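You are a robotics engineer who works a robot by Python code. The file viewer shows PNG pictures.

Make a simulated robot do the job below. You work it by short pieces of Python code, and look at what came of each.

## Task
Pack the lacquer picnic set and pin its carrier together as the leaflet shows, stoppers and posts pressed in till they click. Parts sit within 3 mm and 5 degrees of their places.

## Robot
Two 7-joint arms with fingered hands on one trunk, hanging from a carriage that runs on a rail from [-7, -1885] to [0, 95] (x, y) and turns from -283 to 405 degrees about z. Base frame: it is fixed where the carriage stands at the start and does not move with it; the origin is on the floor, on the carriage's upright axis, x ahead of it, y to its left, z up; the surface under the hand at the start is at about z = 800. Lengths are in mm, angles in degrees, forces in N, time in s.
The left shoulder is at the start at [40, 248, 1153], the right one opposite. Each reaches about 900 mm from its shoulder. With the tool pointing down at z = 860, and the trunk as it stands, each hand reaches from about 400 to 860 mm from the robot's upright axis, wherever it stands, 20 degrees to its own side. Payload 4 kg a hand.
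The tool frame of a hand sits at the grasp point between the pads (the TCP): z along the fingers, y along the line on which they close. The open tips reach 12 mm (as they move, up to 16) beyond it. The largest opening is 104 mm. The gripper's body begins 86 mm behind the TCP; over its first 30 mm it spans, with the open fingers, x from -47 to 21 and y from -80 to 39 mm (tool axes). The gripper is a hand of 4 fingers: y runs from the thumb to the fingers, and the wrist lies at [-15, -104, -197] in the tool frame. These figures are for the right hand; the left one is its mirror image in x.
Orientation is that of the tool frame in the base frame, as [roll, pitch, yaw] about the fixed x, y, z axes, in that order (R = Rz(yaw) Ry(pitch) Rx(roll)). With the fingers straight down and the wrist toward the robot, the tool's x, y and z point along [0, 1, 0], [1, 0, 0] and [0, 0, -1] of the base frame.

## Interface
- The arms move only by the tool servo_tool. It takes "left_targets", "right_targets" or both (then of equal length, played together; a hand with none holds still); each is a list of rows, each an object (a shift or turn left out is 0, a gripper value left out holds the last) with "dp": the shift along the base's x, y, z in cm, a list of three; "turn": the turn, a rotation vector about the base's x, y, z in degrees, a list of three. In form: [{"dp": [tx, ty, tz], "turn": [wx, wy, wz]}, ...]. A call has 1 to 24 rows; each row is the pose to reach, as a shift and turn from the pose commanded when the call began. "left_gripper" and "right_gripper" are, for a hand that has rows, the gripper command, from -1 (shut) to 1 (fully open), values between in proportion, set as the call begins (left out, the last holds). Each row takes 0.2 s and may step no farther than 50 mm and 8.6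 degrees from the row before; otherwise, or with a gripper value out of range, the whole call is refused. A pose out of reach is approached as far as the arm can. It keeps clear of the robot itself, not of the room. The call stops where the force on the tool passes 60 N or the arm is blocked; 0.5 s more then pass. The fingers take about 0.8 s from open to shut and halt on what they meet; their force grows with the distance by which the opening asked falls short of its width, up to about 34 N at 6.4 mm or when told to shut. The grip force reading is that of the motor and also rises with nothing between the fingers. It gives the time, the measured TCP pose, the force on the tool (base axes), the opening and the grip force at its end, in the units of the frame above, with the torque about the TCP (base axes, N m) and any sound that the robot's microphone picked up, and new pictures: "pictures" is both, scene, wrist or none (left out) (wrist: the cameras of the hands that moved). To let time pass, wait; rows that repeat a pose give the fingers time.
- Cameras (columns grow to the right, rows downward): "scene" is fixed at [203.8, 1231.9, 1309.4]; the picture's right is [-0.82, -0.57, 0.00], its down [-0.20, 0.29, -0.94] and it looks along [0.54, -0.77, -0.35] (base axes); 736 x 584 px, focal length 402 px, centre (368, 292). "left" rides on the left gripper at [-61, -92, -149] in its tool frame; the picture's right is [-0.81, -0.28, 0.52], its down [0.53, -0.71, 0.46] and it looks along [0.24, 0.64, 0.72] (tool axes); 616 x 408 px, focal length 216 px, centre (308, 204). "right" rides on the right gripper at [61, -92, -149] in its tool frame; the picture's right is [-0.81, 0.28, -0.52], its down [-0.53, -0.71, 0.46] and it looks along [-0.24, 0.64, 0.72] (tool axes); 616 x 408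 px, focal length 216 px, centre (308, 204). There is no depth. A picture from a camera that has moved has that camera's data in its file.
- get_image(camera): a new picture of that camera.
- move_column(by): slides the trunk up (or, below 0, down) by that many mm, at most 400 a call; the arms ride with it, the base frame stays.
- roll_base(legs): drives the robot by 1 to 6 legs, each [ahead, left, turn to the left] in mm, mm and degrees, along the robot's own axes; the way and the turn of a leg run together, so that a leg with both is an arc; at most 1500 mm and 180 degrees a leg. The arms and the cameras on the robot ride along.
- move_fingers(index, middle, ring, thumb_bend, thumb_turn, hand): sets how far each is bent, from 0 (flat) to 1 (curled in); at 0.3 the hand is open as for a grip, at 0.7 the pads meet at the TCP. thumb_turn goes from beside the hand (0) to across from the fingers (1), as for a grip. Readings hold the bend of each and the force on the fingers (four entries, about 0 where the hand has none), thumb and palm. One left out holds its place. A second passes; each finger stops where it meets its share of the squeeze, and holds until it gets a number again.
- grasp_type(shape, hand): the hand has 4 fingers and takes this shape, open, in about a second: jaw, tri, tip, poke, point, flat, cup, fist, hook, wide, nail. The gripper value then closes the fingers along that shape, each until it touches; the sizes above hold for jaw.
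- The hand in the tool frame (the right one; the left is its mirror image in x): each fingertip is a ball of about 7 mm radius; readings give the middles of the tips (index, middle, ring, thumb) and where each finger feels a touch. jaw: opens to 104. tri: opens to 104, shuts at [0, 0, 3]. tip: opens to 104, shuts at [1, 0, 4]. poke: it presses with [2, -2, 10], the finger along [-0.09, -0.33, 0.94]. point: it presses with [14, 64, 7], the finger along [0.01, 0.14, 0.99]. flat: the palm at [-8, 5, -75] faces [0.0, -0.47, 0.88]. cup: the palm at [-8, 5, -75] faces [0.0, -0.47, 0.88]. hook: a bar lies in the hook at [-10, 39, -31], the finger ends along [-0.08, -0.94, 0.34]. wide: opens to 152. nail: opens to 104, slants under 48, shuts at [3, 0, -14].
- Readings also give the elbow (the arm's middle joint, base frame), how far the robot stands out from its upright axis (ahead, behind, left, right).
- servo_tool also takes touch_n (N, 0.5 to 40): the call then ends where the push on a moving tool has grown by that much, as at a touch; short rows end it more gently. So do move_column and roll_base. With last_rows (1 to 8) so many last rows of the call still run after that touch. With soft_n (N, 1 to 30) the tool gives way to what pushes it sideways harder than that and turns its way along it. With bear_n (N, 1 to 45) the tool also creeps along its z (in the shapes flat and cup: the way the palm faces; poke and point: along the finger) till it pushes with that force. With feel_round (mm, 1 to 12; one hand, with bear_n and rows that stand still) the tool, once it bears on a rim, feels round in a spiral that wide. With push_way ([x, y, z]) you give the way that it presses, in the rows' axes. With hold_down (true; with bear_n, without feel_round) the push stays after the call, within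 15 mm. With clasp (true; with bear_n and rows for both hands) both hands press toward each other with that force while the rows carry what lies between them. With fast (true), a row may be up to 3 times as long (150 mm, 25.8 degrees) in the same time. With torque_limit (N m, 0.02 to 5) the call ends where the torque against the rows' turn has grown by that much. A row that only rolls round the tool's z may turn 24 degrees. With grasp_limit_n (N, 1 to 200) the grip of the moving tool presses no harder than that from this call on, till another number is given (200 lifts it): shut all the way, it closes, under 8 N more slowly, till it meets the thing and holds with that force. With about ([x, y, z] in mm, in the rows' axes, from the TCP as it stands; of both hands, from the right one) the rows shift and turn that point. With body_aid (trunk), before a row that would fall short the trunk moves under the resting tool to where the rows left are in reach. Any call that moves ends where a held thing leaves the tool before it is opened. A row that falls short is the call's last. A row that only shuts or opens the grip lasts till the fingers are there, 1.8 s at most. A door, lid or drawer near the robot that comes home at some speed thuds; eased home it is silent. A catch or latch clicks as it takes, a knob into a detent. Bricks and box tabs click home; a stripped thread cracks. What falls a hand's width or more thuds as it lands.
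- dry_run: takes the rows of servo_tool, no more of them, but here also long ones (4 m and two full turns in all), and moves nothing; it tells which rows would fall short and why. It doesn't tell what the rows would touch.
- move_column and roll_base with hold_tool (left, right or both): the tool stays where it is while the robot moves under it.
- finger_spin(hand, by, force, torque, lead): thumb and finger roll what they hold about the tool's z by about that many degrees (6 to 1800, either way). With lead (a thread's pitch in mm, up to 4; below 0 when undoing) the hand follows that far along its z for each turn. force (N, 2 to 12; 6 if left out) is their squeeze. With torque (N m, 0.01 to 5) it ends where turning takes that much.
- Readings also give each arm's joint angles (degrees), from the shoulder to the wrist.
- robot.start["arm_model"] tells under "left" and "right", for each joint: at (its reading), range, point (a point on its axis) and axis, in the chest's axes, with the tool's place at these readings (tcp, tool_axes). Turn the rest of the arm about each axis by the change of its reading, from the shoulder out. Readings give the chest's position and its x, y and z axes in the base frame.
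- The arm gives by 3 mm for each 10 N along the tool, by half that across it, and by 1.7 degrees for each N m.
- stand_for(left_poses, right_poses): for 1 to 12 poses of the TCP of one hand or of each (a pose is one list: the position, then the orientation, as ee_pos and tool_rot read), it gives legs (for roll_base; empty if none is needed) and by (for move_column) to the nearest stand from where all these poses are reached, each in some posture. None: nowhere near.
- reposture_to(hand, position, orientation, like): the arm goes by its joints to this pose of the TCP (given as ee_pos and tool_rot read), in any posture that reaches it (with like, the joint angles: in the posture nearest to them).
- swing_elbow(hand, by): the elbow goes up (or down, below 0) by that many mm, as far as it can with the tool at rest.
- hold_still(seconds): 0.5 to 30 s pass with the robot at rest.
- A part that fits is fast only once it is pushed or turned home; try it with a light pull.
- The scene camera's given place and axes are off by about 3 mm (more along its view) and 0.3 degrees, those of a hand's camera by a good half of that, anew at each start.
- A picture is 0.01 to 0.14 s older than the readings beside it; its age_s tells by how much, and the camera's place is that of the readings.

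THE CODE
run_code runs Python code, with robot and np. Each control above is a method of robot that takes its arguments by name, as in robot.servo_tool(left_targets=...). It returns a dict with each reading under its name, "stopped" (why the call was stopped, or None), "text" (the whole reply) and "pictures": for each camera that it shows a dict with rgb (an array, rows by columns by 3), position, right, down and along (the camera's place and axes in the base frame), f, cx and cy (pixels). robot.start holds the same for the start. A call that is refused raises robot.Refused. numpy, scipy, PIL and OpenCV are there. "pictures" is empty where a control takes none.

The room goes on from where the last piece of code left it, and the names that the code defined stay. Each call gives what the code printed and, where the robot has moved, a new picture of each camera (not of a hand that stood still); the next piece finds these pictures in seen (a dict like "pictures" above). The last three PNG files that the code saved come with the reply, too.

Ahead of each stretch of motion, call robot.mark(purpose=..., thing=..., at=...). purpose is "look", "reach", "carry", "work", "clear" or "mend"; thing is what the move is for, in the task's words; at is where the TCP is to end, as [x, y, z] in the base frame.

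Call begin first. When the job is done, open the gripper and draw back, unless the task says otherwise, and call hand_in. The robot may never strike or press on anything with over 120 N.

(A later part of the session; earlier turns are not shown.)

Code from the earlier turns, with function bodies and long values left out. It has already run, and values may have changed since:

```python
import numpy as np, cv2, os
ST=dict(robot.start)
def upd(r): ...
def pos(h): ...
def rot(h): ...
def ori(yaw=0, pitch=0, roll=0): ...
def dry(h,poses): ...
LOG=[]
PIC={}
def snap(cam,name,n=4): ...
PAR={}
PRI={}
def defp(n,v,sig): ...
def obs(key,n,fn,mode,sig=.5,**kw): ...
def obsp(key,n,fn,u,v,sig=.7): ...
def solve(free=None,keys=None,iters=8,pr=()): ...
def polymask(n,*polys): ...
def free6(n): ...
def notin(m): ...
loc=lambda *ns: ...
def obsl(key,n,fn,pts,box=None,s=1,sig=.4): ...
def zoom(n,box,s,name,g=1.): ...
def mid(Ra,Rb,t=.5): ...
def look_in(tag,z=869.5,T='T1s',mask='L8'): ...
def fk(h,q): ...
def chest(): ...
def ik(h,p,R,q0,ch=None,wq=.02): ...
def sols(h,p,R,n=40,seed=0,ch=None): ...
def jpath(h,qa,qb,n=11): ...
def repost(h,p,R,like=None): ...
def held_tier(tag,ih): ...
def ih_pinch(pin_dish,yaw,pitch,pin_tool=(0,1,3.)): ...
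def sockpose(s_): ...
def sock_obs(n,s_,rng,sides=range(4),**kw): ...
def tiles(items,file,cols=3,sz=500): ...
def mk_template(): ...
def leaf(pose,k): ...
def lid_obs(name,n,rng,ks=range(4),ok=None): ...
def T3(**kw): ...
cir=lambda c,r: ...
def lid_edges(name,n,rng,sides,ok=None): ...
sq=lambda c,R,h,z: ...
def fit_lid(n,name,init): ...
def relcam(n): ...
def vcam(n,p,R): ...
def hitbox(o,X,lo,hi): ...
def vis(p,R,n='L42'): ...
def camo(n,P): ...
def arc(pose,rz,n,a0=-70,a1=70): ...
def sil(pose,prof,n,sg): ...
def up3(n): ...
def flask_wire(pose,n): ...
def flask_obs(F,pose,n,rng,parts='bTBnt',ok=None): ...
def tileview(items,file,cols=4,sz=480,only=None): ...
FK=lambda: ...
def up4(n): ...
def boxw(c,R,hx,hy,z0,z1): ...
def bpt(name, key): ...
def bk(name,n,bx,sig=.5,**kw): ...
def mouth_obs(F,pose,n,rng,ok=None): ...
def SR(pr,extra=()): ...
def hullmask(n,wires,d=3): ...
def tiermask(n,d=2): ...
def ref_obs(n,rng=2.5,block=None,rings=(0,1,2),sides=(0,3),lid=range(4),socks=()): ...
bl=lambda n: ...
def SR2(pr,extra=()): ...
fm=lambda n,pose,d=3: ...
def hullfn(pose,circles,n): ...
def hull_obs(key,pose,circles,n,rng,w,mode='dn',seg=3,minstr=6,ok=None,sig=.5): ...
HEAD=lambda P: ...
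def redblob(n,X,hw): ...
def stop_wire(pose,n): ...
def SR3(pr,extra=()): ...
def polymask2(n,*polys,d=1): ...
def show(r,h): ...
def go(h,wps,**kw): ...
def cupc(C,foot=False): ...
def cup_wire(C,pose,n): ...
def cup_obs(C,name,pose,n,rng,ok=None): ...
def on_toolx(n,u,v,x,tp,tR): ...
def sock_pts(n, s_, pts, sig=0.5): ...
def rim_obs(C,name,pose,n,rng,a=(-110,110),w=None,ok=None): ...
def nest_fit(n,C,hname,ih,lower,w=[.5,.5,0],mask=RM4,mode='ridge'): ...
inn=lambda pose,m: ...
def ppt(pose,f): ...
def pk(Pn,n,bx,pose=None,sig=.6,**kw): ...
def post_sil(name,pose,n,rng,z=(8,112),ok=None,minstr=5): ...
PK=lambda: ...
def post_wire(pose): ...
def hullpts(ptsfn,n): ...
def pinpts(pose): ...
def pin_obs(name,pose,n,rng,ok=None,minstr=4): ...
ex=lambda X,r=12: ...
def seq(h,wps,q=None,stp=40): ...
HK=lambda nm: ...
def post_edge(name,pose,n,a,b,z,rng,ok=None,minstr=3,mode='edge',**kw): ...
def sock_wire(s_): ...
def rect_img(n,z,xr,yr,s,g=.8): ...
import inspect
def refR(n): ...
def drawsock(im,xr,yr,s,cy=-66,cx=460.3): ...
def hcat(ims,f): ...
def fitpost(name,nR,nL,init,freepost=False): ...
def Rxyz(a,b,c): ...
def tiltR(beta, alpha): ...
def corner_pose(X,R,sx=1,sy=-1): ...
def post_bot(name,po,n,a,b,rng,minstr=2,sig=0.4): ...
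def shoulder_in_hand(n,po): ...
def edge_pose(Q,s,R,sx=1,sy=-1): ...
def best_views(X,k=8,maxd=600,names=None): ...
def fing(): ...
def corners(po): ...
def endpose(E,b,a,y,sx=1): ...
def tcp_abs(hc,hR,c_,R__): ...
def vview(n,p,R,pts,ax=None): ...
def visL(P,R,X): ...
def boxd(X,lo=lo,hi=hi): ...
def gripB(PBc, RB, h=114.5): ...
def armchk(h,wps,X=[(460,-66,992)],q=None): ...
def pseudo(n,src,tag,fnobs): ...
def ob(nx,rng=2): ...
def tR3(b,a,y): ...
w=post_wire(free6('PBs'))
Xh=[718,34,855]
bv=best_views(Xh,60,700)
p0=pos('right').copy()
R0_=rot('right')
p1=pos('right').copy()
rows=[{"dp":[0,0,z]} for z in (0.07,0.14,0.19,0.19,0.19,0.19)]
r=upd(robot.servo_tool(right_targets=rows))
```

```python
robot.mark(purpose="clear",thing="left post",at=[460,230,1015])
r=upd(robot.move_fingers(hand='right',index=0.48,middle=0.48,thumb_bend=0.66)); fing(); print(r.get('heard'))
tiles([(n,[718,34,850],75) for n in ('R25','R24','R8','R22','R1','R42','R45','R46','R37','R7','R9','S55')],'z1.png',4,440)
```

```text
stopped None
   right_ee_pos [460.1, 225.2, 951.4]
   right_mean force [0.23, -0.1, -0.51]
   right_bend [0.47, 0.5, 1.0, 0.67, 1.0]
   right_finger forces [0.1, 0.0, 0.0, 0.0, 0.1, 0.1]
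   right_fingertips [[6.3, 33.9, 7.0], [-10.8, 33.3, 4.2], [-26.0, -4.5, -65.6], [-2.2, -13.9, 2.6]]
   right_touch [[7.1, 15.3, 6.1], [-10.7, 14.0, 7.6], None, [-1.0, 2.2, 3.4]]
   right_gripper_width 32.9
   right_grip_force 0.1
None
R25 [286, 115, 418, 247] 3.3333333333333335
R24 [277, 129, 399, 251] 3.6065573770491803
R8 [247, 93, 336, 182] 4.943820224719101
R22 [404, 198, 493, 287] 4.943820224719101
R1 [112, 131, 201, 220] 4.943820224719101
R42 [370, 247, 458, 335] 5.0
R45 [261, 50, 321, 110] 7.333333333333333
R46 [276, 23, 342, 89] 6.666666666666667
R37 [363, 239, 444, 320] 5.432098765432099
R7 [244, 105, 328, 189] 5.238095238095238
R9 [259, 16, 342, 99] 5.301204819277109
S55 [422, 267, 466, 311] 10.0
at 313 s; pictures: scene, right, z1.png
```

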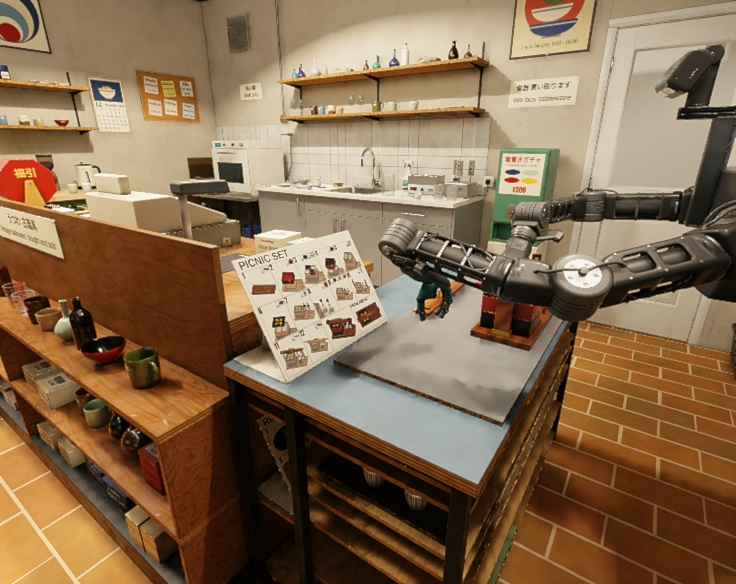

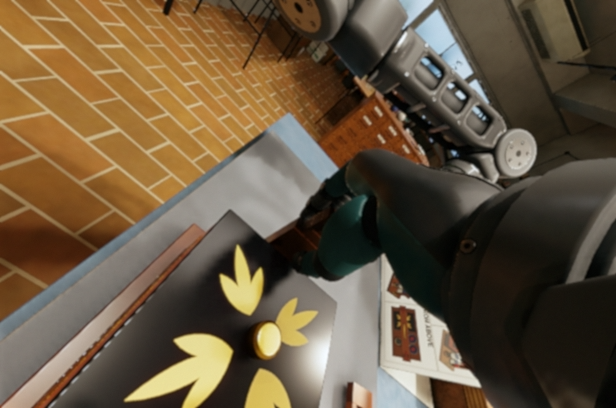

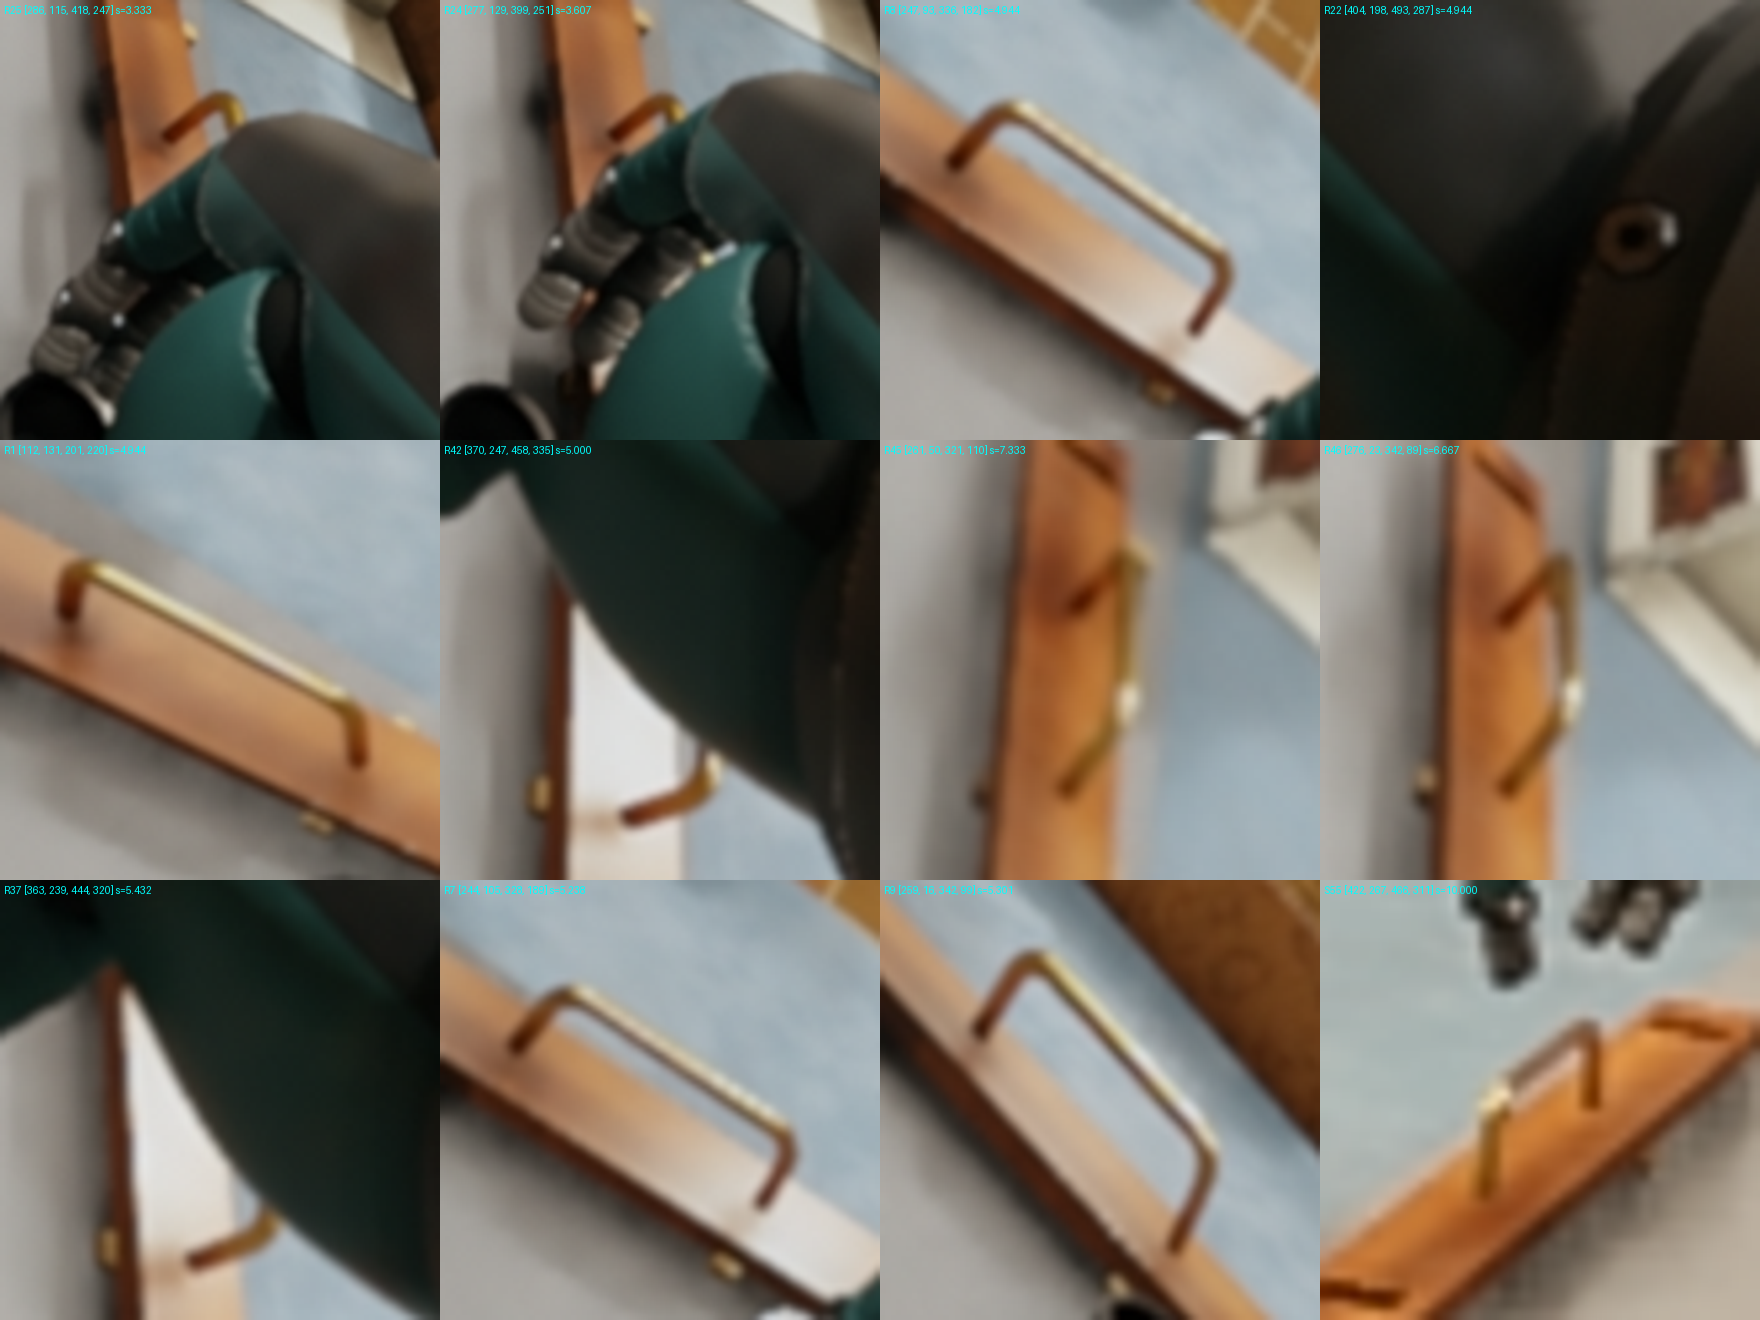

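```python
defp('hd',[47,30,0,0],[10,10,3,5])
def hp_(P,y,z):
    c_,R_=free6('BAR')(P); return c_+R_@np.array([P['hd'][2],y+P['hd'][3],z])
def hbase(s_): return lambda P: hp_(P,s_*P['hd'][0],0)
def hrod(P,t): return np.array([hp_(P,(2*t_-1)*P['hd'][0],P['hd'][1]) for t_ in np.atleast_1d(t)])
for n,bx,bl,br,rod in [('R8',(247,93,4.944,880,0),(957,165),(1195,330),[(1060,132),(1190,225)]),
   ('R1',(112,131,4.944,0,440),(68,615),(358,762),[(130,590),(320,688)]),
   ('R9',(259,16,5.301,880,880),(980,1033),(1176,1248),[(1065,990),(1180,1110)]),
   ('R45',(261,50,7.333,880,440),(1075,608),(1068,790),[(1128,600),(1127,680)]),
   ('S55',(422,267,10,1320,880),(1487,1195),(1590,1105),[(1545,1058)])]:
    f=lambda q:(bx[0]+(q[0]-bx[3])/bx[2],bx[1]+(q[1]-bx[4])/bx[2])
    obsp('hdL',n,hbase(1),*f(bl)); obsp('hdR',n,hbase(-1),*f(br)); obsl('hdrod',n,hrod,[f(q) for q in rod])
solve(free=loc('hd'),keys=HK('hd')); print(PAR['hd'])
last=None
for r in LOG:
    if 'right_elbow' not in r: continue
    p_=np.array(r['right_ee_pos'])
    if last is None or np.linalg.norm(p_-last)>60:
        print(p_,r['right_tool_rot'],r['right_elbow'],r['right_joint angles'],r['chest position'][2]); last=p_
print([ (j['range']) for j in robot.start['arm_model']['right']['joints']] if 'joints' in robot.start['arm_model']['right'] else robot.start['arm_model']['right'])
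```

```text
bad [('hdrod', 'R8', -1.04, 1.06), ('hdL', 'R9', 0.6, 1.18), ('hdR', 'R9', 0.33, 1.35)]
[49.7 35.  -0.5 -0.1]
[ 612.8 -172.2 1072.6] [179.9, 0.1, 89.8] [318.6, -296.9, 995.2] [54.9, 10.7, -18.2, 99.0, 16.6, -112.3, 21.0] 1153.5
[ 801.3 -194.3  925.6] [-180.0, 0.1, 89.8] [354.4, -268.4, 1063.0] [69.2, 6.0, -26.8, 39.4, 20.1, -68.1, 12.6] 1152.6
[503.2  42.1 949.7] [-180.0, -0.2, 89.8] [331.6, -293.3, 1011.6] [61.6, 12.5, -63.9, 107.0, 28.6, -105.2, 69.5] 1152.8
[ 724.1 -313.7  937.9] [180.0, 0.2, 90.0] [291.1, -434.0, 1061.3] [65.9, 39.1, -51.5, 71.2, 50.0, -70.0, 23.3] 1153.0
[502.3 -19.1 948.6] [-179.8, 0.0, 90.0] [316.4, -351.9, 1020.4] [62.1, 23.9, -63.4, 114.8, 34.0, -102.8, 69.5] 1153.1
[ 444.2 -203.1  864.3] [179.9, 0.2, 111.7] [144.7, -543.1, 1051.2] [38.7, 67.9, -52.7, 133.1, 45.7, -64.2, 41.6] 1152.1
[503.   40.2 963.3] [-179.9, 0.1, 95.0] [335.8, -301.9, 1028.2] [65.2, 14.7, -64.9, 107.7, 34.0, -102.2, 66.9] 1153.5
[ 379.5 -255.1  858.7] [-179.8, 0.0, 128.2] [65.5, -573.5, 1144.6] [30.0, 91.0, -50.0, 139.1, 64.1, -40.8, 18.1] 1151.6
[502.  -17.1 960.9] [-179.9, 0.1, 95.1] [319.1, -358.3, 1019.5] [62.0, 24.0, -61.1, 115.1, 35.8, -101.5, 63.8] 1151.7
[ 555.  -247.8  860.8] [-179.9, 4.8, 105.3] [194.6, -507.9, 1027.0] [45.1, 57.3, -51.8, 113.2, 45.1, -67.9, 33.0] 1151.3
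[421.3  10.2 868.9] [179.6, 4.8, 152.2] [267.4, -407.9, 979.3] [50.8, 34.5, -65.3, 122.7, 49.2, -71.1, 13.7] 1149.4
[ 504.9 -380.6  865.2] [-180.0, -0.1, 94.7] [93.9, -568.5, 1111.1] [32.9, 82.6, -43.9, 117.6, 58.4, -51.7, 36.5] 1149.4
[418.1  11.  887.9] [-179.9, 0.1, 151.8] [273.3, -410.0, 983.8] [51.3, 33.9, -61.7, 121.7, 55.8, -73.1, 13.4] 1149.7
[661.6 -50.9 862.2] [-180.0, -0.1, 159.8] [331.5, -322.2, 1029.3] [64.2, 18.0, -56.3, 60.9, 79.1, -68.4, -39.4] 1150.8
[417.9  10.9 892.2] [180.0, 0.4, 152.2] [273.3, -407.7, 984.4] [51.8, 33.8, -61.5, 121.9, 56.2, -73.4, 13.3] 1149.2
[ 589.4 -319.6  989.8] [-179.8, -0.4, -175.6] [280.4, -456.8, 1079.6] [68.5, 43.7, -43.6, 66.0, 99.3, -102.8, -72.3] 1149.1
[ 586.7 -314.2  930.1] [179.9, 0.2, -174.0] [270.4, -460.5, 1056.2] [62.8, 44.6, -45.3, 67.3, 99.4, -97.7, -77.2] 1149.7
[459.3 -63.8 973.6] [179.8, 0.1, -179.8] [284.4, -433.2, 1032.3] [60.1, 38.5, -51.0, 109.3, 91.2, -82.0, -28.4] 1149.6
[ 678.8 -432.9  986.1] [180.0, 9.9, 161.7] [291.8, -451.2, 1103.7] [74.1, 41.9, -40.4, 44.0, 87.5, -89.8, -78.8] 1149.4
[ 674.5 -434.5  918. ] [-180.0, 9.9, 161.3] [280.0, -458.0, 1071.2] [66.7, 43.1, -40.9, 45.7, 89.5, -83.5, -81.4] 1150.9
[570.1 235.5 994. ] [-179.9, 10.2, 179.9] [349.5, -157.5, 1137.2] [86.3, -11.7, -74.6, 50.2, 88.0, -63.5, -34.9] 1149.2
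[451.5 247.2 970.8] [-174.7, 16.3, -170.6] [361.0, -197.0, 1172.5] [94.6, -4.2, -90.8, 80.6, 87.9, -55.0, -17.1] 1146.5
{'at': [55.15, 10.69, -18.19, 98.9, 16.64, -112.48, 21.03], 'range': [[-66.0, 170.0], [-23.0, 147.0], [-147.0, 147.0], [2.0, 144.0], [-164.0, 164.0], [-115.0, 115.0], [-172.0, 172.0]], 'point': [[40.0, -176.5, 0.0], [40.0, -248.3, 0.0], [118.5, -266.3, -54.6], [319.8, -299.0, -159.2], [398.7, -265.9, -80.0], [508.3, -186.6, 117.0], [541.4, -186.6, 73.1]], 'axis': [[0.0, -1.0, 0.0], [-0.5715, 0.0, -0.8206], [0.8064, -0.1855, -0.5615], [0.0338, -0.9335, 0.3569], [0.4586, 0.3317, 0.8244], [0.2867, -0.9333, 0.2161], [0.6018, 0.0, -0.7986]], 'slides': [False, False, False, False, False, False, False], 'tcp': [612.8, -171.6, -80.2], 'tool_axes': [[-0.0002, 1.0, -0.0001], [1.0, 0.0002, 0.0], [0.0, -0.0001, -1.0]]}
at 313 s; pictures: none, as the robot has not moved
```

```python
print(ST['right_elbow'],ST['right_joint angles'],ST['chest position'])
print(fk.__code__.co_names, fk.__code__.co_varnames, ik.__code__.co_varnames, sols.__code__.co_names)
o=fk('right',np.array(ST['right_joint angles'])); print(type(o),len(o)); print(o)
```

```text
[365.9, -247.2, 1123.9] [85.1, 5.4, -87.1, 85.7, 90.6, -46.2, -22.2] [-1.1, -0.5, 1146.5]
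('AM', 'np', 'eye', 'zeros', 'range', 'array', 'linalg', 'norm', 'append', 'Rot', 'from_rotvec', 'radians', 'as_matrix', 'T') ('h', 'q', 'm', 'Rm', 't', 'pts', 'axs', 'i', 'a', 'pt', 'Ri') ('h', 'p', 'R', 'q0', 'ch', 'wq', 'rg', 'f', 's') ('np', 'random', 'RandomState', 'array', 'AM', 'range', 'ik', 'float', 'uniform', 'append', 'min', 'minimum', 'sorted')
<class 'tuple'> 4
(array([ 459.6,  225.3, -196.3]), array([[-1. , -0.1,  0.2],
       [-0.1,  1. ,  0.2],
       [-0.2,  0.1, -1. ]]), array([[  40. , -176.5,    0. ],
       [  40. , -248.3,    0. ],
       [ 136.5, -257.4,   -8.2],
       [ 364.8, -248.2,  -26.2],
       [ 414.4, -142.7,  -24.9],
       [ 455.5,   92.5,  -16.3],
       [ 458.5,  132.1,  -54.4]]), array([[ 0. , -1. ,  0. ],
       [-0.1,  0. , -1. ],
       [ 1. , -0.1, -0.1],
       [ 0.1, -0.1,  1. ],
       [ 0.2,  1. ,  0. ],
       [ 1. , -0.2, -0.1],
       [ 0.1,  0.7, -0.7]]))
at 313 s; pictures: none, as the robot has not moved
```

```python
def segd(X,A,B):
    t=np.clip(np.dot(X-A,B-A)/np.dot(B-A,B-A),0,1); return np.linalg.norm(X-A-t*(B-A))
def armclear(h,q,ch):
    p_,Rm,P,A=fk(h,np.array(q,float)); P=P+ch
    a=P[4]-110*A[4]*np.sign(np.dot(A[4],P[5]-P[4])); out=[]
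    for y in (-66,233):
        out.append(min(min(segd(np.array([460.3+dx,y+dy,992]),a,P[5])-42,np.linalg.norm(np.array([460.3+dx,y+dy,992])-P[3])-60) for dx in(-12,12) for dy in (-6,6)))
    return np.round(out)
def family(h,p_,R,dz=0,n=30):
    ch=np.array([0,0,1149.5+dz]); S=sols(h,np.array(p_,float),R,n=n,ch=ch); out=[]
    for q,e,m in S:
        if abs(q[4])<170 and q[5]<0 and q[0]>0: out.append((e[2],q,e,m))
    out.sort(key=lambda t:t[0]); last=-1e9
    for z,q,e,m in out:
        if z-last>18: print('   ',q.round(0),e.round(0),'margin',round(m),'clear',armclear(h,q,ch)); last=z
for dz in (0,60,110):
    print('dz',dz,'grasp'); family('right',(718,42,830),ori(3.4),dz,60)
    print('dz',dz,'hover'); family('right',(460,92,1012),ori(0),dz,60)
```

```text
dz 0 grasp
    [ 53. -19. -18.  46. -12. -67.  24.] [ 299. -133.  989.] margin 4 clear [-40. 207.]
    [ 60.  -8. -45.  46.  13. -67.  37.] [ 325. -180. 1007.] margin 15 clear [-23. 211.]
    [ 66.  -4. -62.  46.  28. -64.  45.] [ 340. -201. 1032.] margin 19 clear [ -1. 211.]
    [ 71.  -2. -75.  46.  38. -62.  50.] [ 349. -210. 1053.] margin 21 clear [ 13. 211.]
    [  86.   -2. -108.   46.   67.  -51.   60.] [ 362. -208. 1117.] margin 21 clear [ 47. 211.]
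    [  93.   -6. -126.   46.   84.  -43.   62.] [ 361. -192. 1149.] margin 17 clear [ 61. 211.]
dz 0 hover
    [  69.    3.  -64.  106.   33. -115.   75.] [ 349. -237. 1048.] margin 0 clear [100. 238.]
    [  74.    5.  -68.  106.   39. -112.   79.] [ 357. -249. 1073.] margin 3 clear [115. 238.]
    [  87.    9.  -79.  106.   53. -103.   88.] [ 365. -269. 1140.] margin 12 clear [155. 238.]
dz 60 grasp
    [ 52. -19. -18.  37. -13. -58.  27.] [ 297. -133. 1047.] margin 4 clear [-13. 208.]
    [ 60.  -9. -54.  37.  18. -57.  41.] [ 324. -175. 1067.] margin 14 clear [  3. 211.]
    [ 67.  -5. -74.  37.  35. -55.  49.] [ 337. -188. 1090.] margin 18 clear [ 21. 211.]
    [  79.   -6. -109.   37.   65.  -46.   58.] [ 352. -186. 1140.] margin 17 clear [ 52. 211.]
    [  85.   -9. -128.   37.   83.  -40.   61.] [ 354. -173. 1165.] margin 14 clear [ 64. 211.]
dz 60 hover
    [  26.  -23.  -41.  107.  -27. -111.   30.] [ 186. -103.  957.] margin 0 clear [153. 232.]
    [  50.   -2.  -57.  107.   11. -115.   62.] [ 299. -212. 1015.] margin 0 clear [101. 238.]
    [  67.    6.  -71.  107.   32. -109.   79.] [ 343. -255. 1091.] margin 6 clear [127. 238.]
    [  81.   10.  -83.  107.   46. -100.   90.] [ 362. -273. 1163.] margin 15 clear [165. 238.]
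dz 110 grasp
    [ 56. -21. -13.  21. -19. -46.  30.] [ 306. -123. 1118.] margin 2 clear [ 22. 208.]
    [  73.  -13. -112.   21.   70.  -39.   51.] [ 331. -146. 1156.] margin 10 clear [ 54. 211.]
dz 110 hover
    [  23.  -16.  -44.  106.  -22. -106.   36.] [ 182. -136.  988.] margin 7 clear [158. 237.]
    [  35.   -6.  -52.  106.   -6. -110.   50.] [ 238. -188. 1008.] margin 5 clear [131. 238.]
    [  59.    7.  -72.  106.   24. -106.   77.] [ 325. -258. 1102.] margin 9 clear [138. 238.]
    [  64.    8.  -76.  106.   29. -104.   81.] [ 336. -265. 1124.] margin 11 clear [147. 238.]
    [ 76.  10. -85. 106.  40. -97.  90.] [ 355. -275. 1181.] margin 18 clear [174. 238.]
at 313 s; pictures: none, as the robot has not moved
```

```python
robot.mark(purpose="clear",thing="left post",at=[460,225,1021])
r=upd(robot.move_column(by=70)); print(r['stopped'],r.get('heard'),r['right_ee_pos'],r['left_ee_pos'],r['chest position'],r['right_elbow'])
snap('right','R52'); snap('left','L83')
BARc=PAR['BAR'][:3].copy(); RBar=ori(3.4,0,3)
print(RBar.apply([[6,0,4],[-11,0,4],[-27.5,0,0]]))
wps=[(np.array([590,165,1022.]),ori(58,0,-3)),(np.array([690,70,985.]),ori(18,0,2)),(np.array([718,38,905.]),RBar)]
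print(dry('right',wps))
zoom('L83',(180,30,400,220),5,'z1.png',0.8)
```

```text
None None [459.6, 224.9, 1021.5] [589.9, 399.1, 986.7] [-0.9, 0.2, 1216.7] [364.0, -248.7, 1192.2]
[[ -0.4   6.2  -3.7]
 [  0.6 -10.8  -4.6]
 [  1.6 -27.4  -1.4]]
every row is in reach
right fingertips at the last pose, as now bent (base frame): [[753.0, 46.0, 901.0], [754.0, 29.0, 900.0], [716.0, 8.0, 969.0], [705.0, 34.0, 901.0]]
at 315 s; pictures: scene, right, left, z1.png
```

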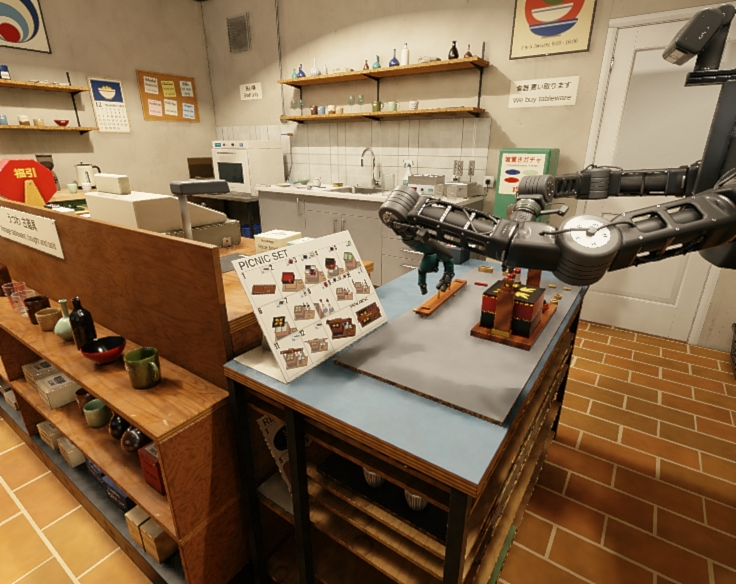

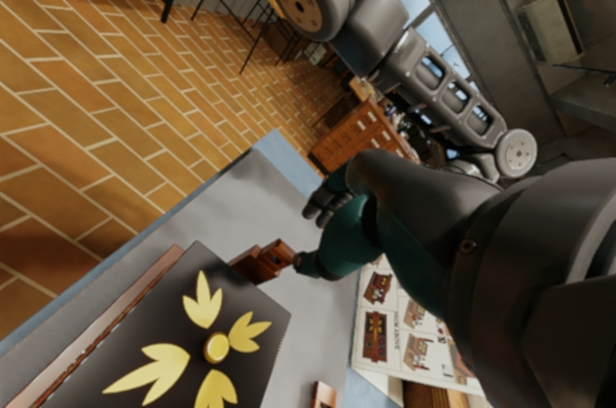

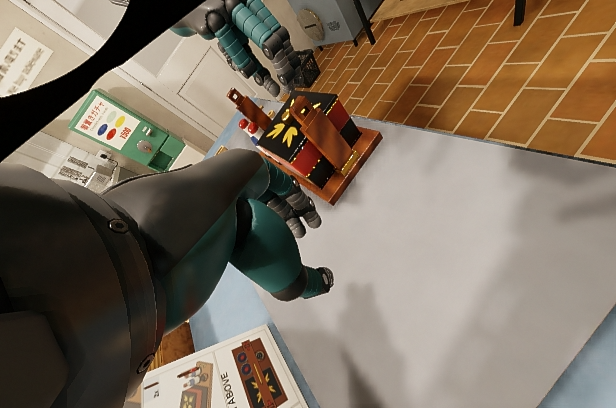

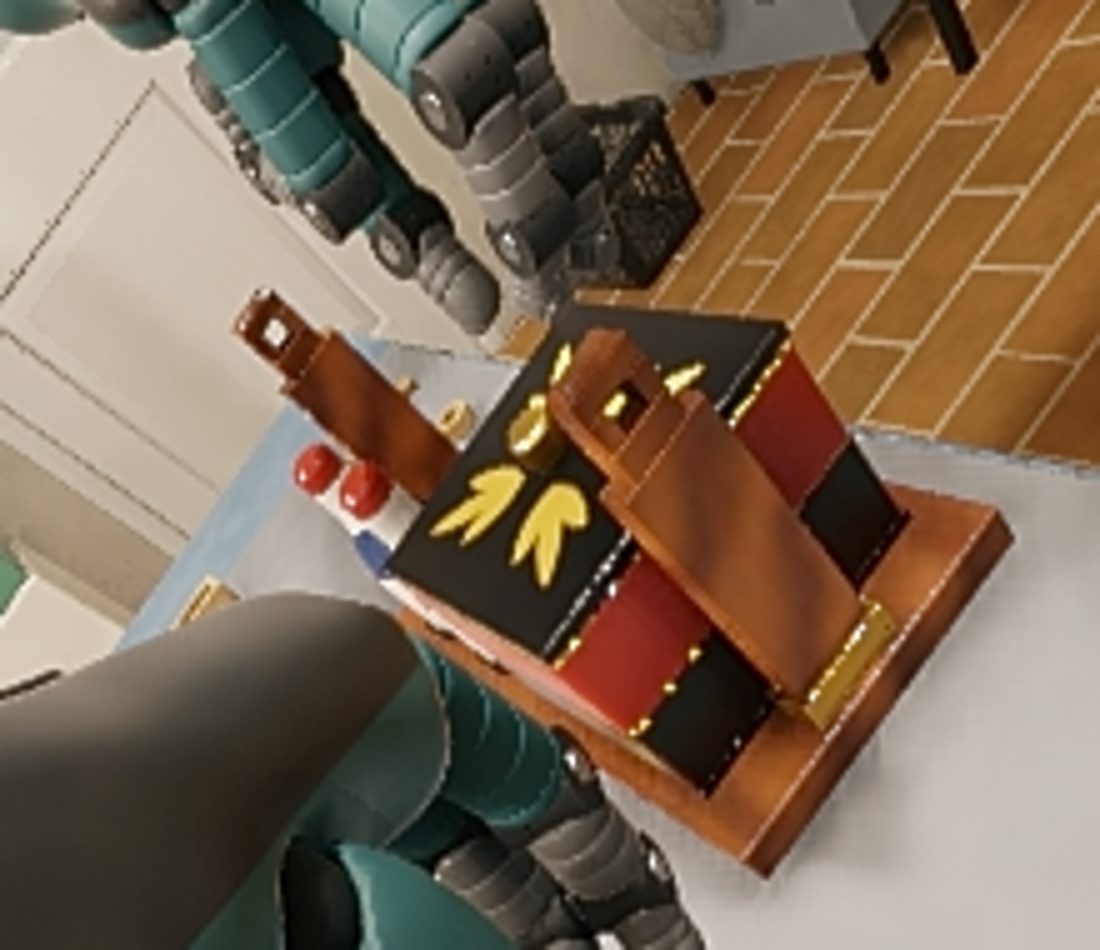

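```python
robot.mark(purpose="reach",thing="top bar",at=[718,38,905])
r=go('right',wps,step=36,astep=8,blend=35)
q=np.array(ST['right_joint angles']); ch=np.array(ST['chest position'])
print(ST['right_elbow'],q,ch,armclear('right',q,ch))
snap('right','R53'); snap('scene','S56')
qq=ik('right',np.array([718,38,829.]),RBar,q,ch=ch); print(qq)
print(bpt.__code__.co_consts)
zoom('R53',(0,0,400,408),3,'z1.png',0.9)
```

```text
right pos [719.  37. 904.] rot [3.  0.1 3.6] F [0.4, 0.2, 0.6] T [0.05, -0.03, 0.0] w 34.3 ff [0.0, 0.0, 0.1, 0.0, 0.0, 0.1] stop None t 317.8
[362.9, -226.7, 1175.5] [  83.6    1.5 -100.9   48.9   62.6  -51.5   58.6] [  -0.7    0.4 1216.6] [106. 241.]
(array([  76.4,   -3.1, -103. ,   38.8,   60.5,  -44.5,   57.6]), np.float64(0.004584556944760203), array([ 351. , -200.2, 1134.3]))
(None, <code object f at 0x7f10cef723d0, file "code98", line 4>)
at 318 s; pictures: scene, right, z1.png
```

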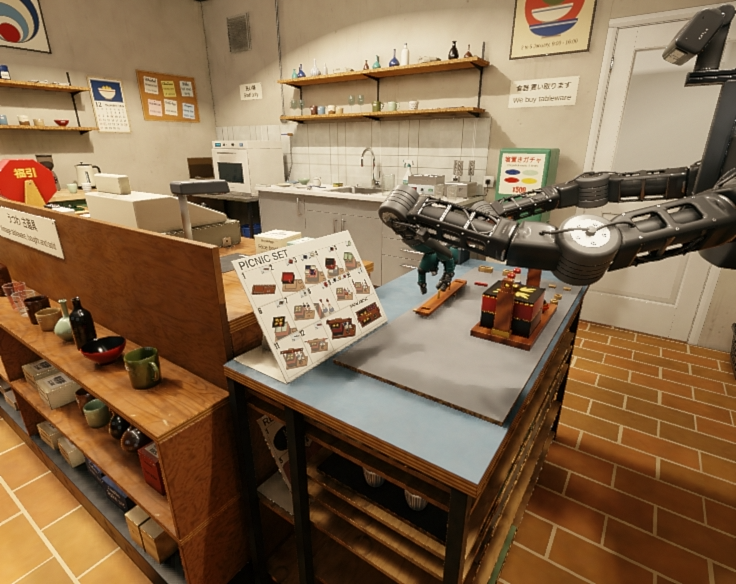

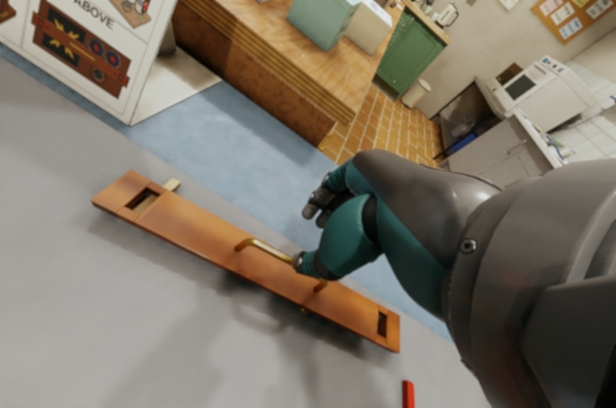

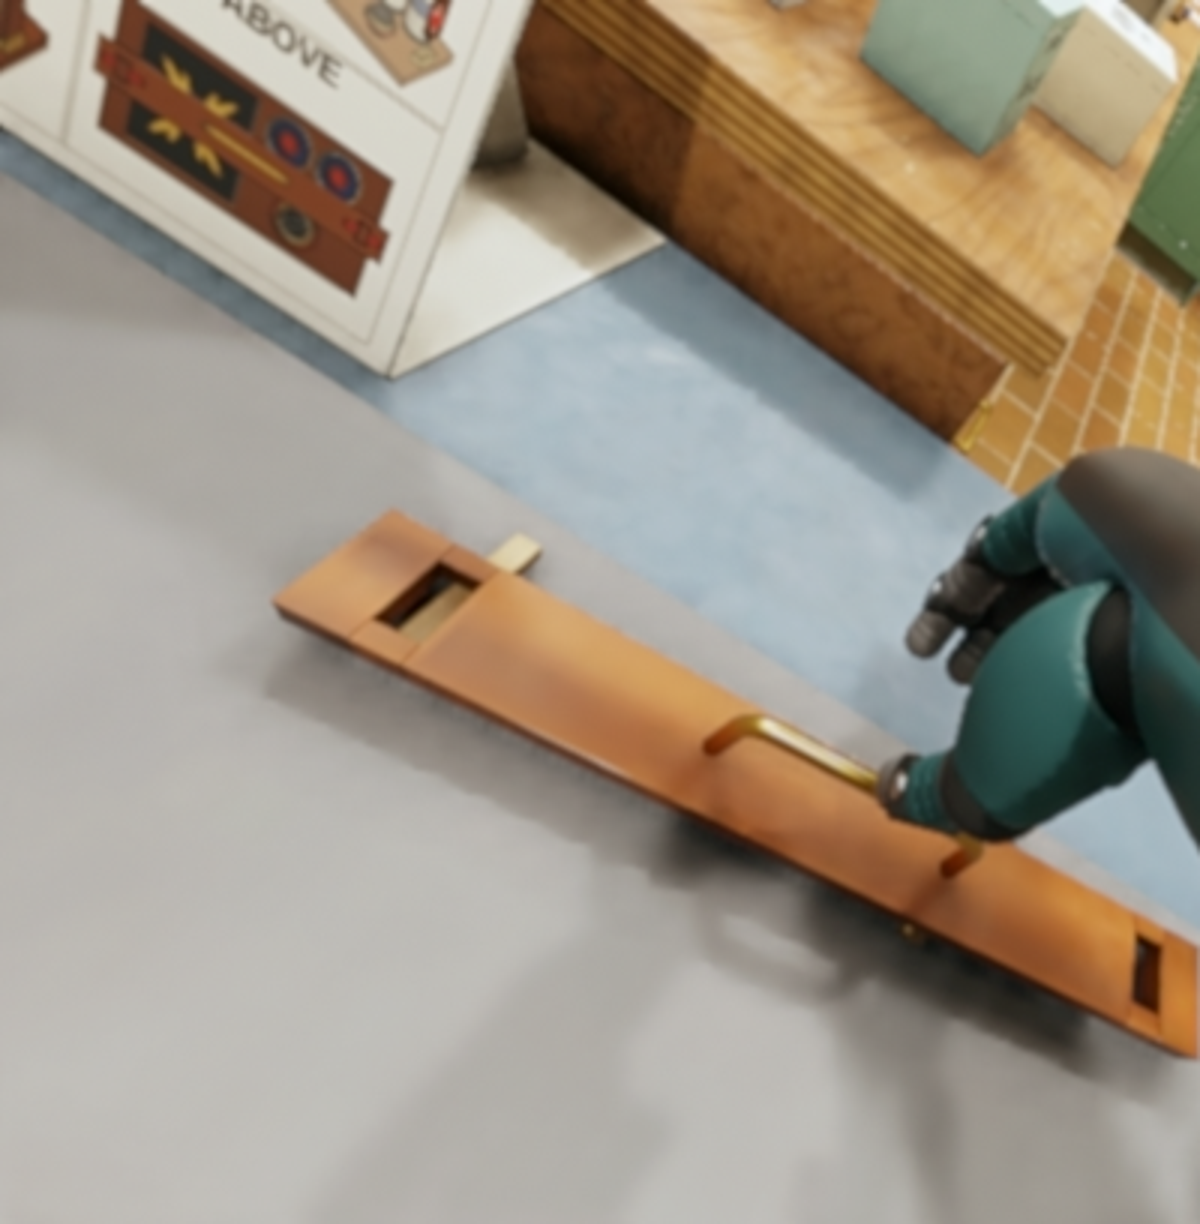

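```python
def bar_seg(po,A,B):
    def fn(P,t):
        c_,R_=po(P); b=P['bar']; a_=np.array(A(b),float); b_=np.array(B(b),float)
        return c_+(a_+np.outer(np.atleast_1d(t),b_-a_))@R_.T
    return fn
def bar_obs(name,po,n,rng,parts,ok=None,yr=(-0.97,0.97),minstr=3,sig=0.5):
    E={'far':(lambda b:(b[0],yr[0]*b[1],0),lambda b:(b[0],yr[1]*b[1],0)),
       'near':(lambda b:(-b[0],yr[0]*b[1],0),lambda b:(-b[0],yr[1]*b[1],0)),
       'nearb':(lambda b:(-b[0],yr[0]*b[1],-b[5]),lambda b:(-b[0],yr[1]*b[1],-b[5])),
       'farb':(lambda b:(b[0],yr[0]*b[1],-b[5]),lambda b:(b[0],yr[1]*b[1],-b[5]))}
    for s,S in ((1,'L'),(-1,'R')):
        E['end'+S]=(lambda b,s=s:(-0.85*b[0],s*b[1],0),lambda b,s=s:(0.85*b[0],s*b[1],0))
        E['endb'+S]=(lambda b,s=s:(-0.85*b[0],s*b[1],-b[5]),lambda b,s=s:(0.85*b[0],s*b[1],-b[5]))
        E['mo'+S]=(lambda b,s=s:(-0.8*b[3],s*(b[2]+b[4]),0),lambda b,s=s:(0.8*b[3],s*(b[2]+b[4]),0))
        E['mi'+S]=(lambda b,s=s:(-0.8*b[3],s*(b[2]-b[4]),0),lambda b,s=s:(0.8*b[3],s*(b[2]-b[4]),0))
        E['mf'+S]=(lambda b,s=s:(b[3],s*b[2]-0.7*b[4],0),lambda b,s=s:(b[3],s*b[2]+0.7*b[4],0))
        E['mn'+S]=(lambda b,s=s:(-b[3],s*b[2]-0.7*b[4],0),lambda b,s=s:(-b[3],s*b[2]+0.7*b[4],0))
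    for k in parts:
        obs(name+k,n,bar_seg(po,*E[k]),'edge',sig=sig,rng=rng,seg=(10 if k[:3] in('far','nea') else 4),ok=ok,minstr=minstr)
def bar_wire(po,handle=True):
    c_,R_=po(PAR); b=PAR['bar']; out=[]
    def box(x,y0,y1,z0,z1):
        o=[]
        for z in (z0,z1): o.append([[-x,y0,z],[x,y0,z],[x,y1,z],[-x,y1,z],[-x,y0,z]])
        for xx in (-x,x):
            for yy in (y0,y1): o.append([[xx,yy,z0],[xx,yy,z1]])
        return o
    L=box(b[0],-b[1],b[1],0,-b[5])
    for s in (1,-1): L+=box(b[3],s*b[2]-b[4],s*b[2]+b[4],0,-b[5])
    if handle: h=PAR['hd']; L.append([[0,-h[0],0],[0,-h[0],h[1]],[0,h[0],h[1]],[0,h[0],0]])
    return [c_+np.array(l,float)@R_.T for l in L]
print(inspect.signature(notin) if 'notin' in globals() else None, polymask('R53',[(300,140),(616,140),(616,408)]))
handR=[(285,250),(300,200),(345,160),(360,145),(420,150),(616,150),(616,408),(480,408),(440,325),(385,258),(335,288),(295,280)]
mR=polymask('R53',handR,[(228,232),(250,232),(335,275),(330,298),(305,296),(228,256)])
print(type(mR))
```

```text
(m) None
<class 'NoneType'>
at 318 s; pictures: none, as the robot has not moved
```

```python
print(PIC['R53']['mask'].shape,PIC['R53']['mask'].mean())
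defp('BAR2',PAR['BAR'],[3,3,2,1.5,1.5,2]); po=free6('BAR2')
allp=['far','near','endL','endR','moL','miL','mfL','mnL','moR','miR','mfR','mnR']
for rng in (3,2,1.5):
    bar_obs('BAR2',po,'R53',rng,allp)
    solve(free=loc('BAR2'),keys=HK('BAR2')); print(PAR['BAR2'].round(2))
tileview([('R53',[712,170,830],45,bar_wire(po)),('R53',[727,-110,830],45,bar_wire(po)),('R53',[718,34,830],190,bar_wire(po)),('R53',[712,170,830],45,[])],'z2.png',2,750,only='BAR2')
```

```text
(408, 616) 0.2691264005602241
bad [('BAR2mnL', 'R53', -0.99, 0.99), ('BAR2mnR', 'R53', -0.91, 0.92)]
[717.3  32.1 833.6   0.3  -1.    3.6]
bad [('BAR2mnL', 'R53', -0.72, 0.81)]
[717.3  32.  833.7   0.3  -0.8   3.6]
bad [('BAR2mnL', 'R53', -0.74, 0.83)]
[717.3  32.  833.7   0.3  -0.9   3.6]
at 318 s; pictures: z2.png
```

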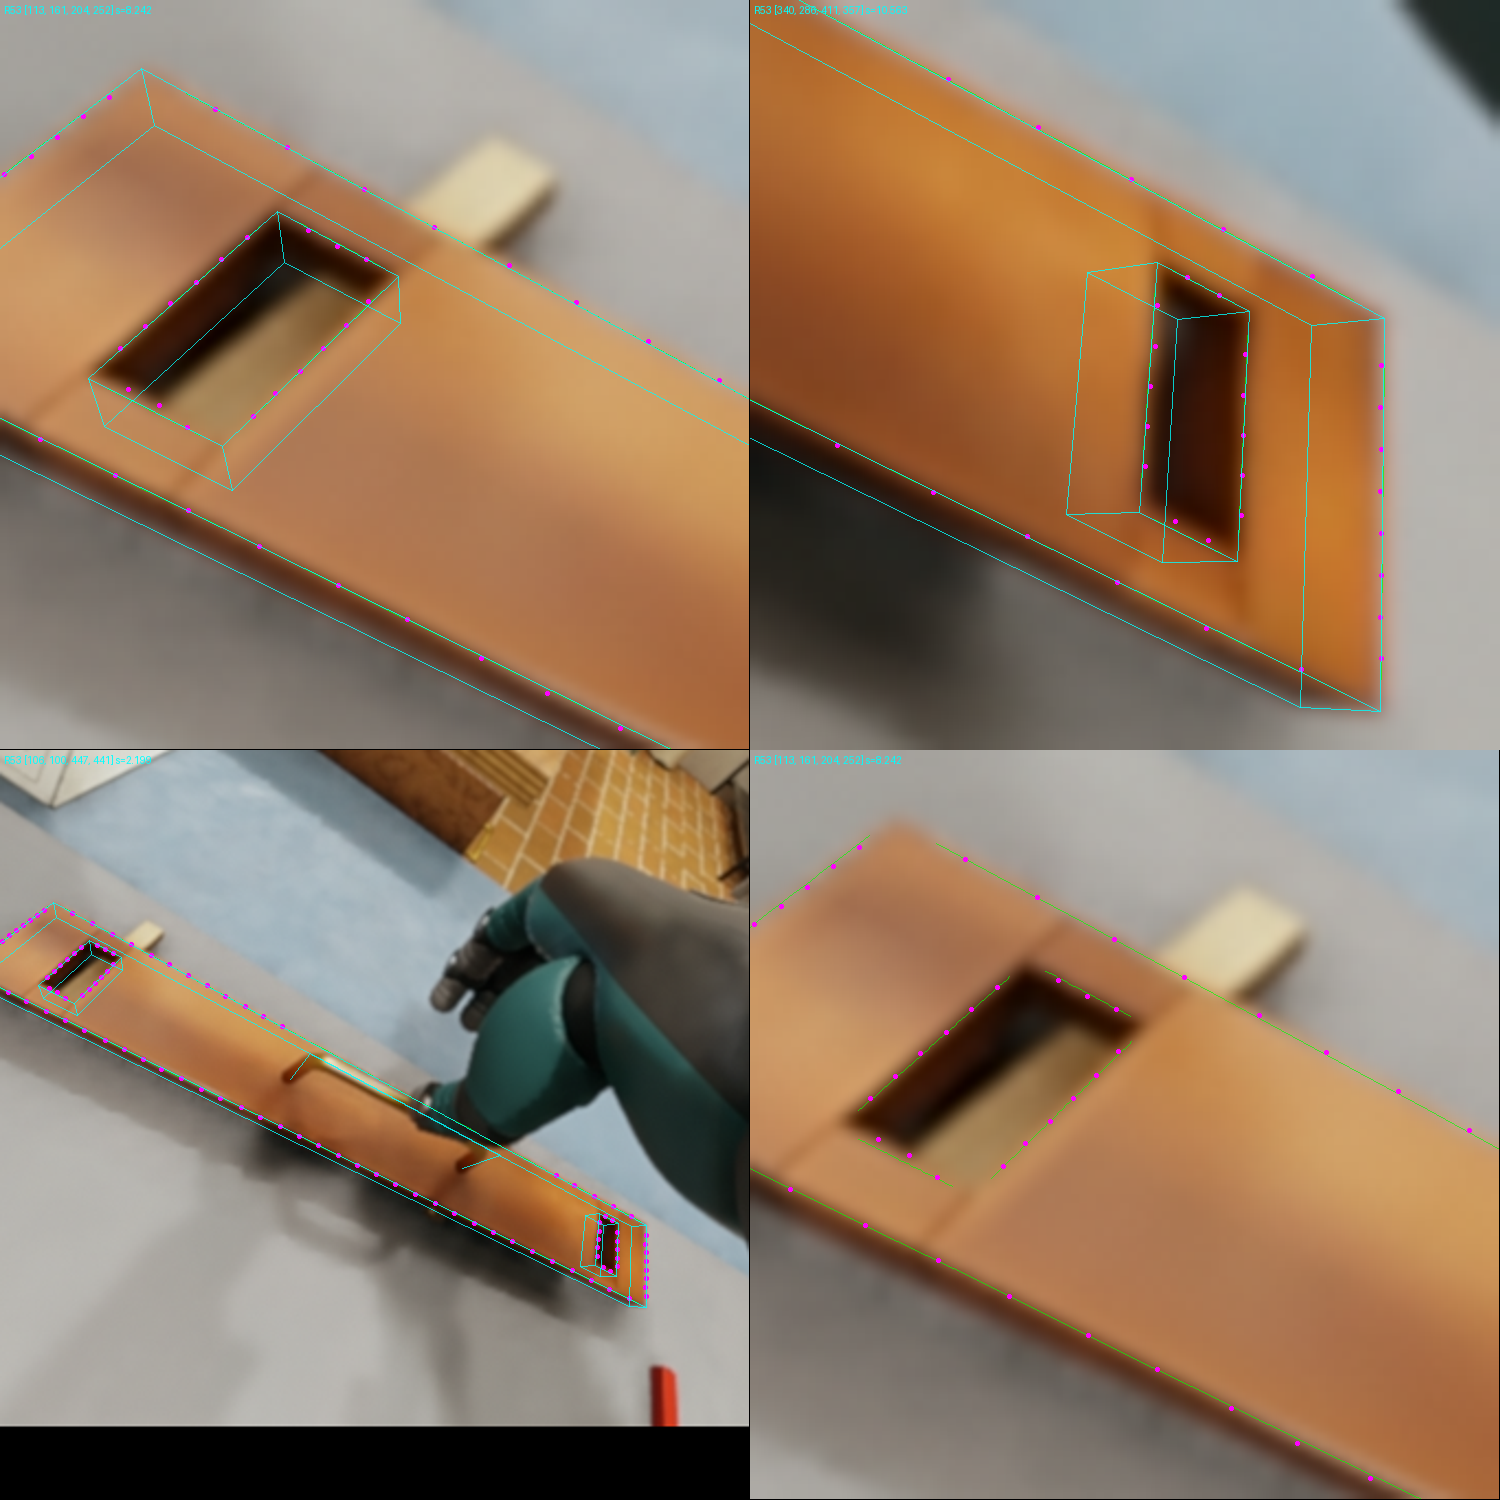

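```python
robot.mark(purpose="reach",thing="top bar",at=[716,36,831])
r=upd(robot.move_fingers(hand='right',index=0.47,middle=0.47,ring=0.47,thumb_bend=0.49)); fing()
RBar=ori(3.6,0,3)
BARc=np.array([717.6,32.6,833.0])
pg=BARc+[0,0,-5.5]-RBar.apply([-4,3.0,3.5]); print(pg,pos('right'))
print(dry('right',[(pg,RBar)]))
```

```text
stopped None
   right_ee_pos [718.8, 37.1, 904.3]
   right_mean force [-0.11, -0.08, 0.24]
   right_bend [0.47, 0.47, 0.93, 0.49, 1.0]
   right_finger forces [0.0, 0.0, 0.0, 0.1, 0.0, 0.1]
   right_fingertips [[5.8, 37.2, 4.1], [-11.3, 37.1, 3.6], [-26.9, -6.1, -51.5], [-6.5, -34.5, 3.2]]
   right_touch [[7.1, 15.3, 6.1], [-10.7, 14.0, 7.6], None, [-1.0, 2.2, 3.4]]
   right_gripper_width 57.2
   right_grip_force 0.1
[714.4  36.2 831.2] [718.8  37.1 904.3]
every row is in reach
right fingertips at the last pose, as now bent (base frame): [[750.0, 45.0, 828.0], [751.0, 28.0, 827.0], [710.0, 7.0, 882.0], [680.0, 29.0, 828.0]]
at 319 s; pictures: scene, right
```

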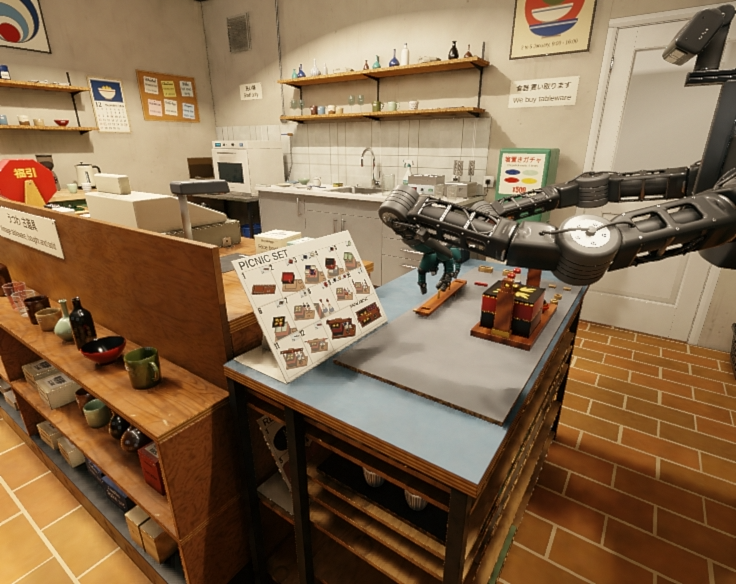

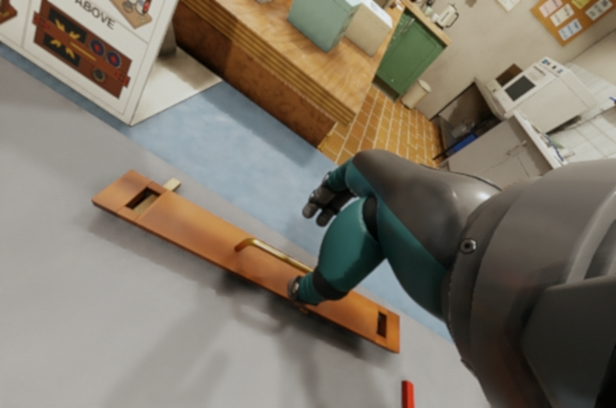

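```python
r=robot.get_image(camera='right'); print(r['text'][:1500]); print(r.keys())
snap('left','L84'); snap('scene','S57')
tiles([('L84',[718,34,930],80),('S57',[718,34,930],80),('R53',[718,34,920],80)],'z1.png',3,550)
```

```text
taken
dict_keys(['stopped', 'text', 'taken', 'pictures'])
L84 [164, 173, 235, 244] 7.746478873239437
S57 [422, 242, 470, 290] 11.458333333333334
R53 [219, 143, 417, 341] 2.7777777777777777
at 319 s; pictures: z1.png
```

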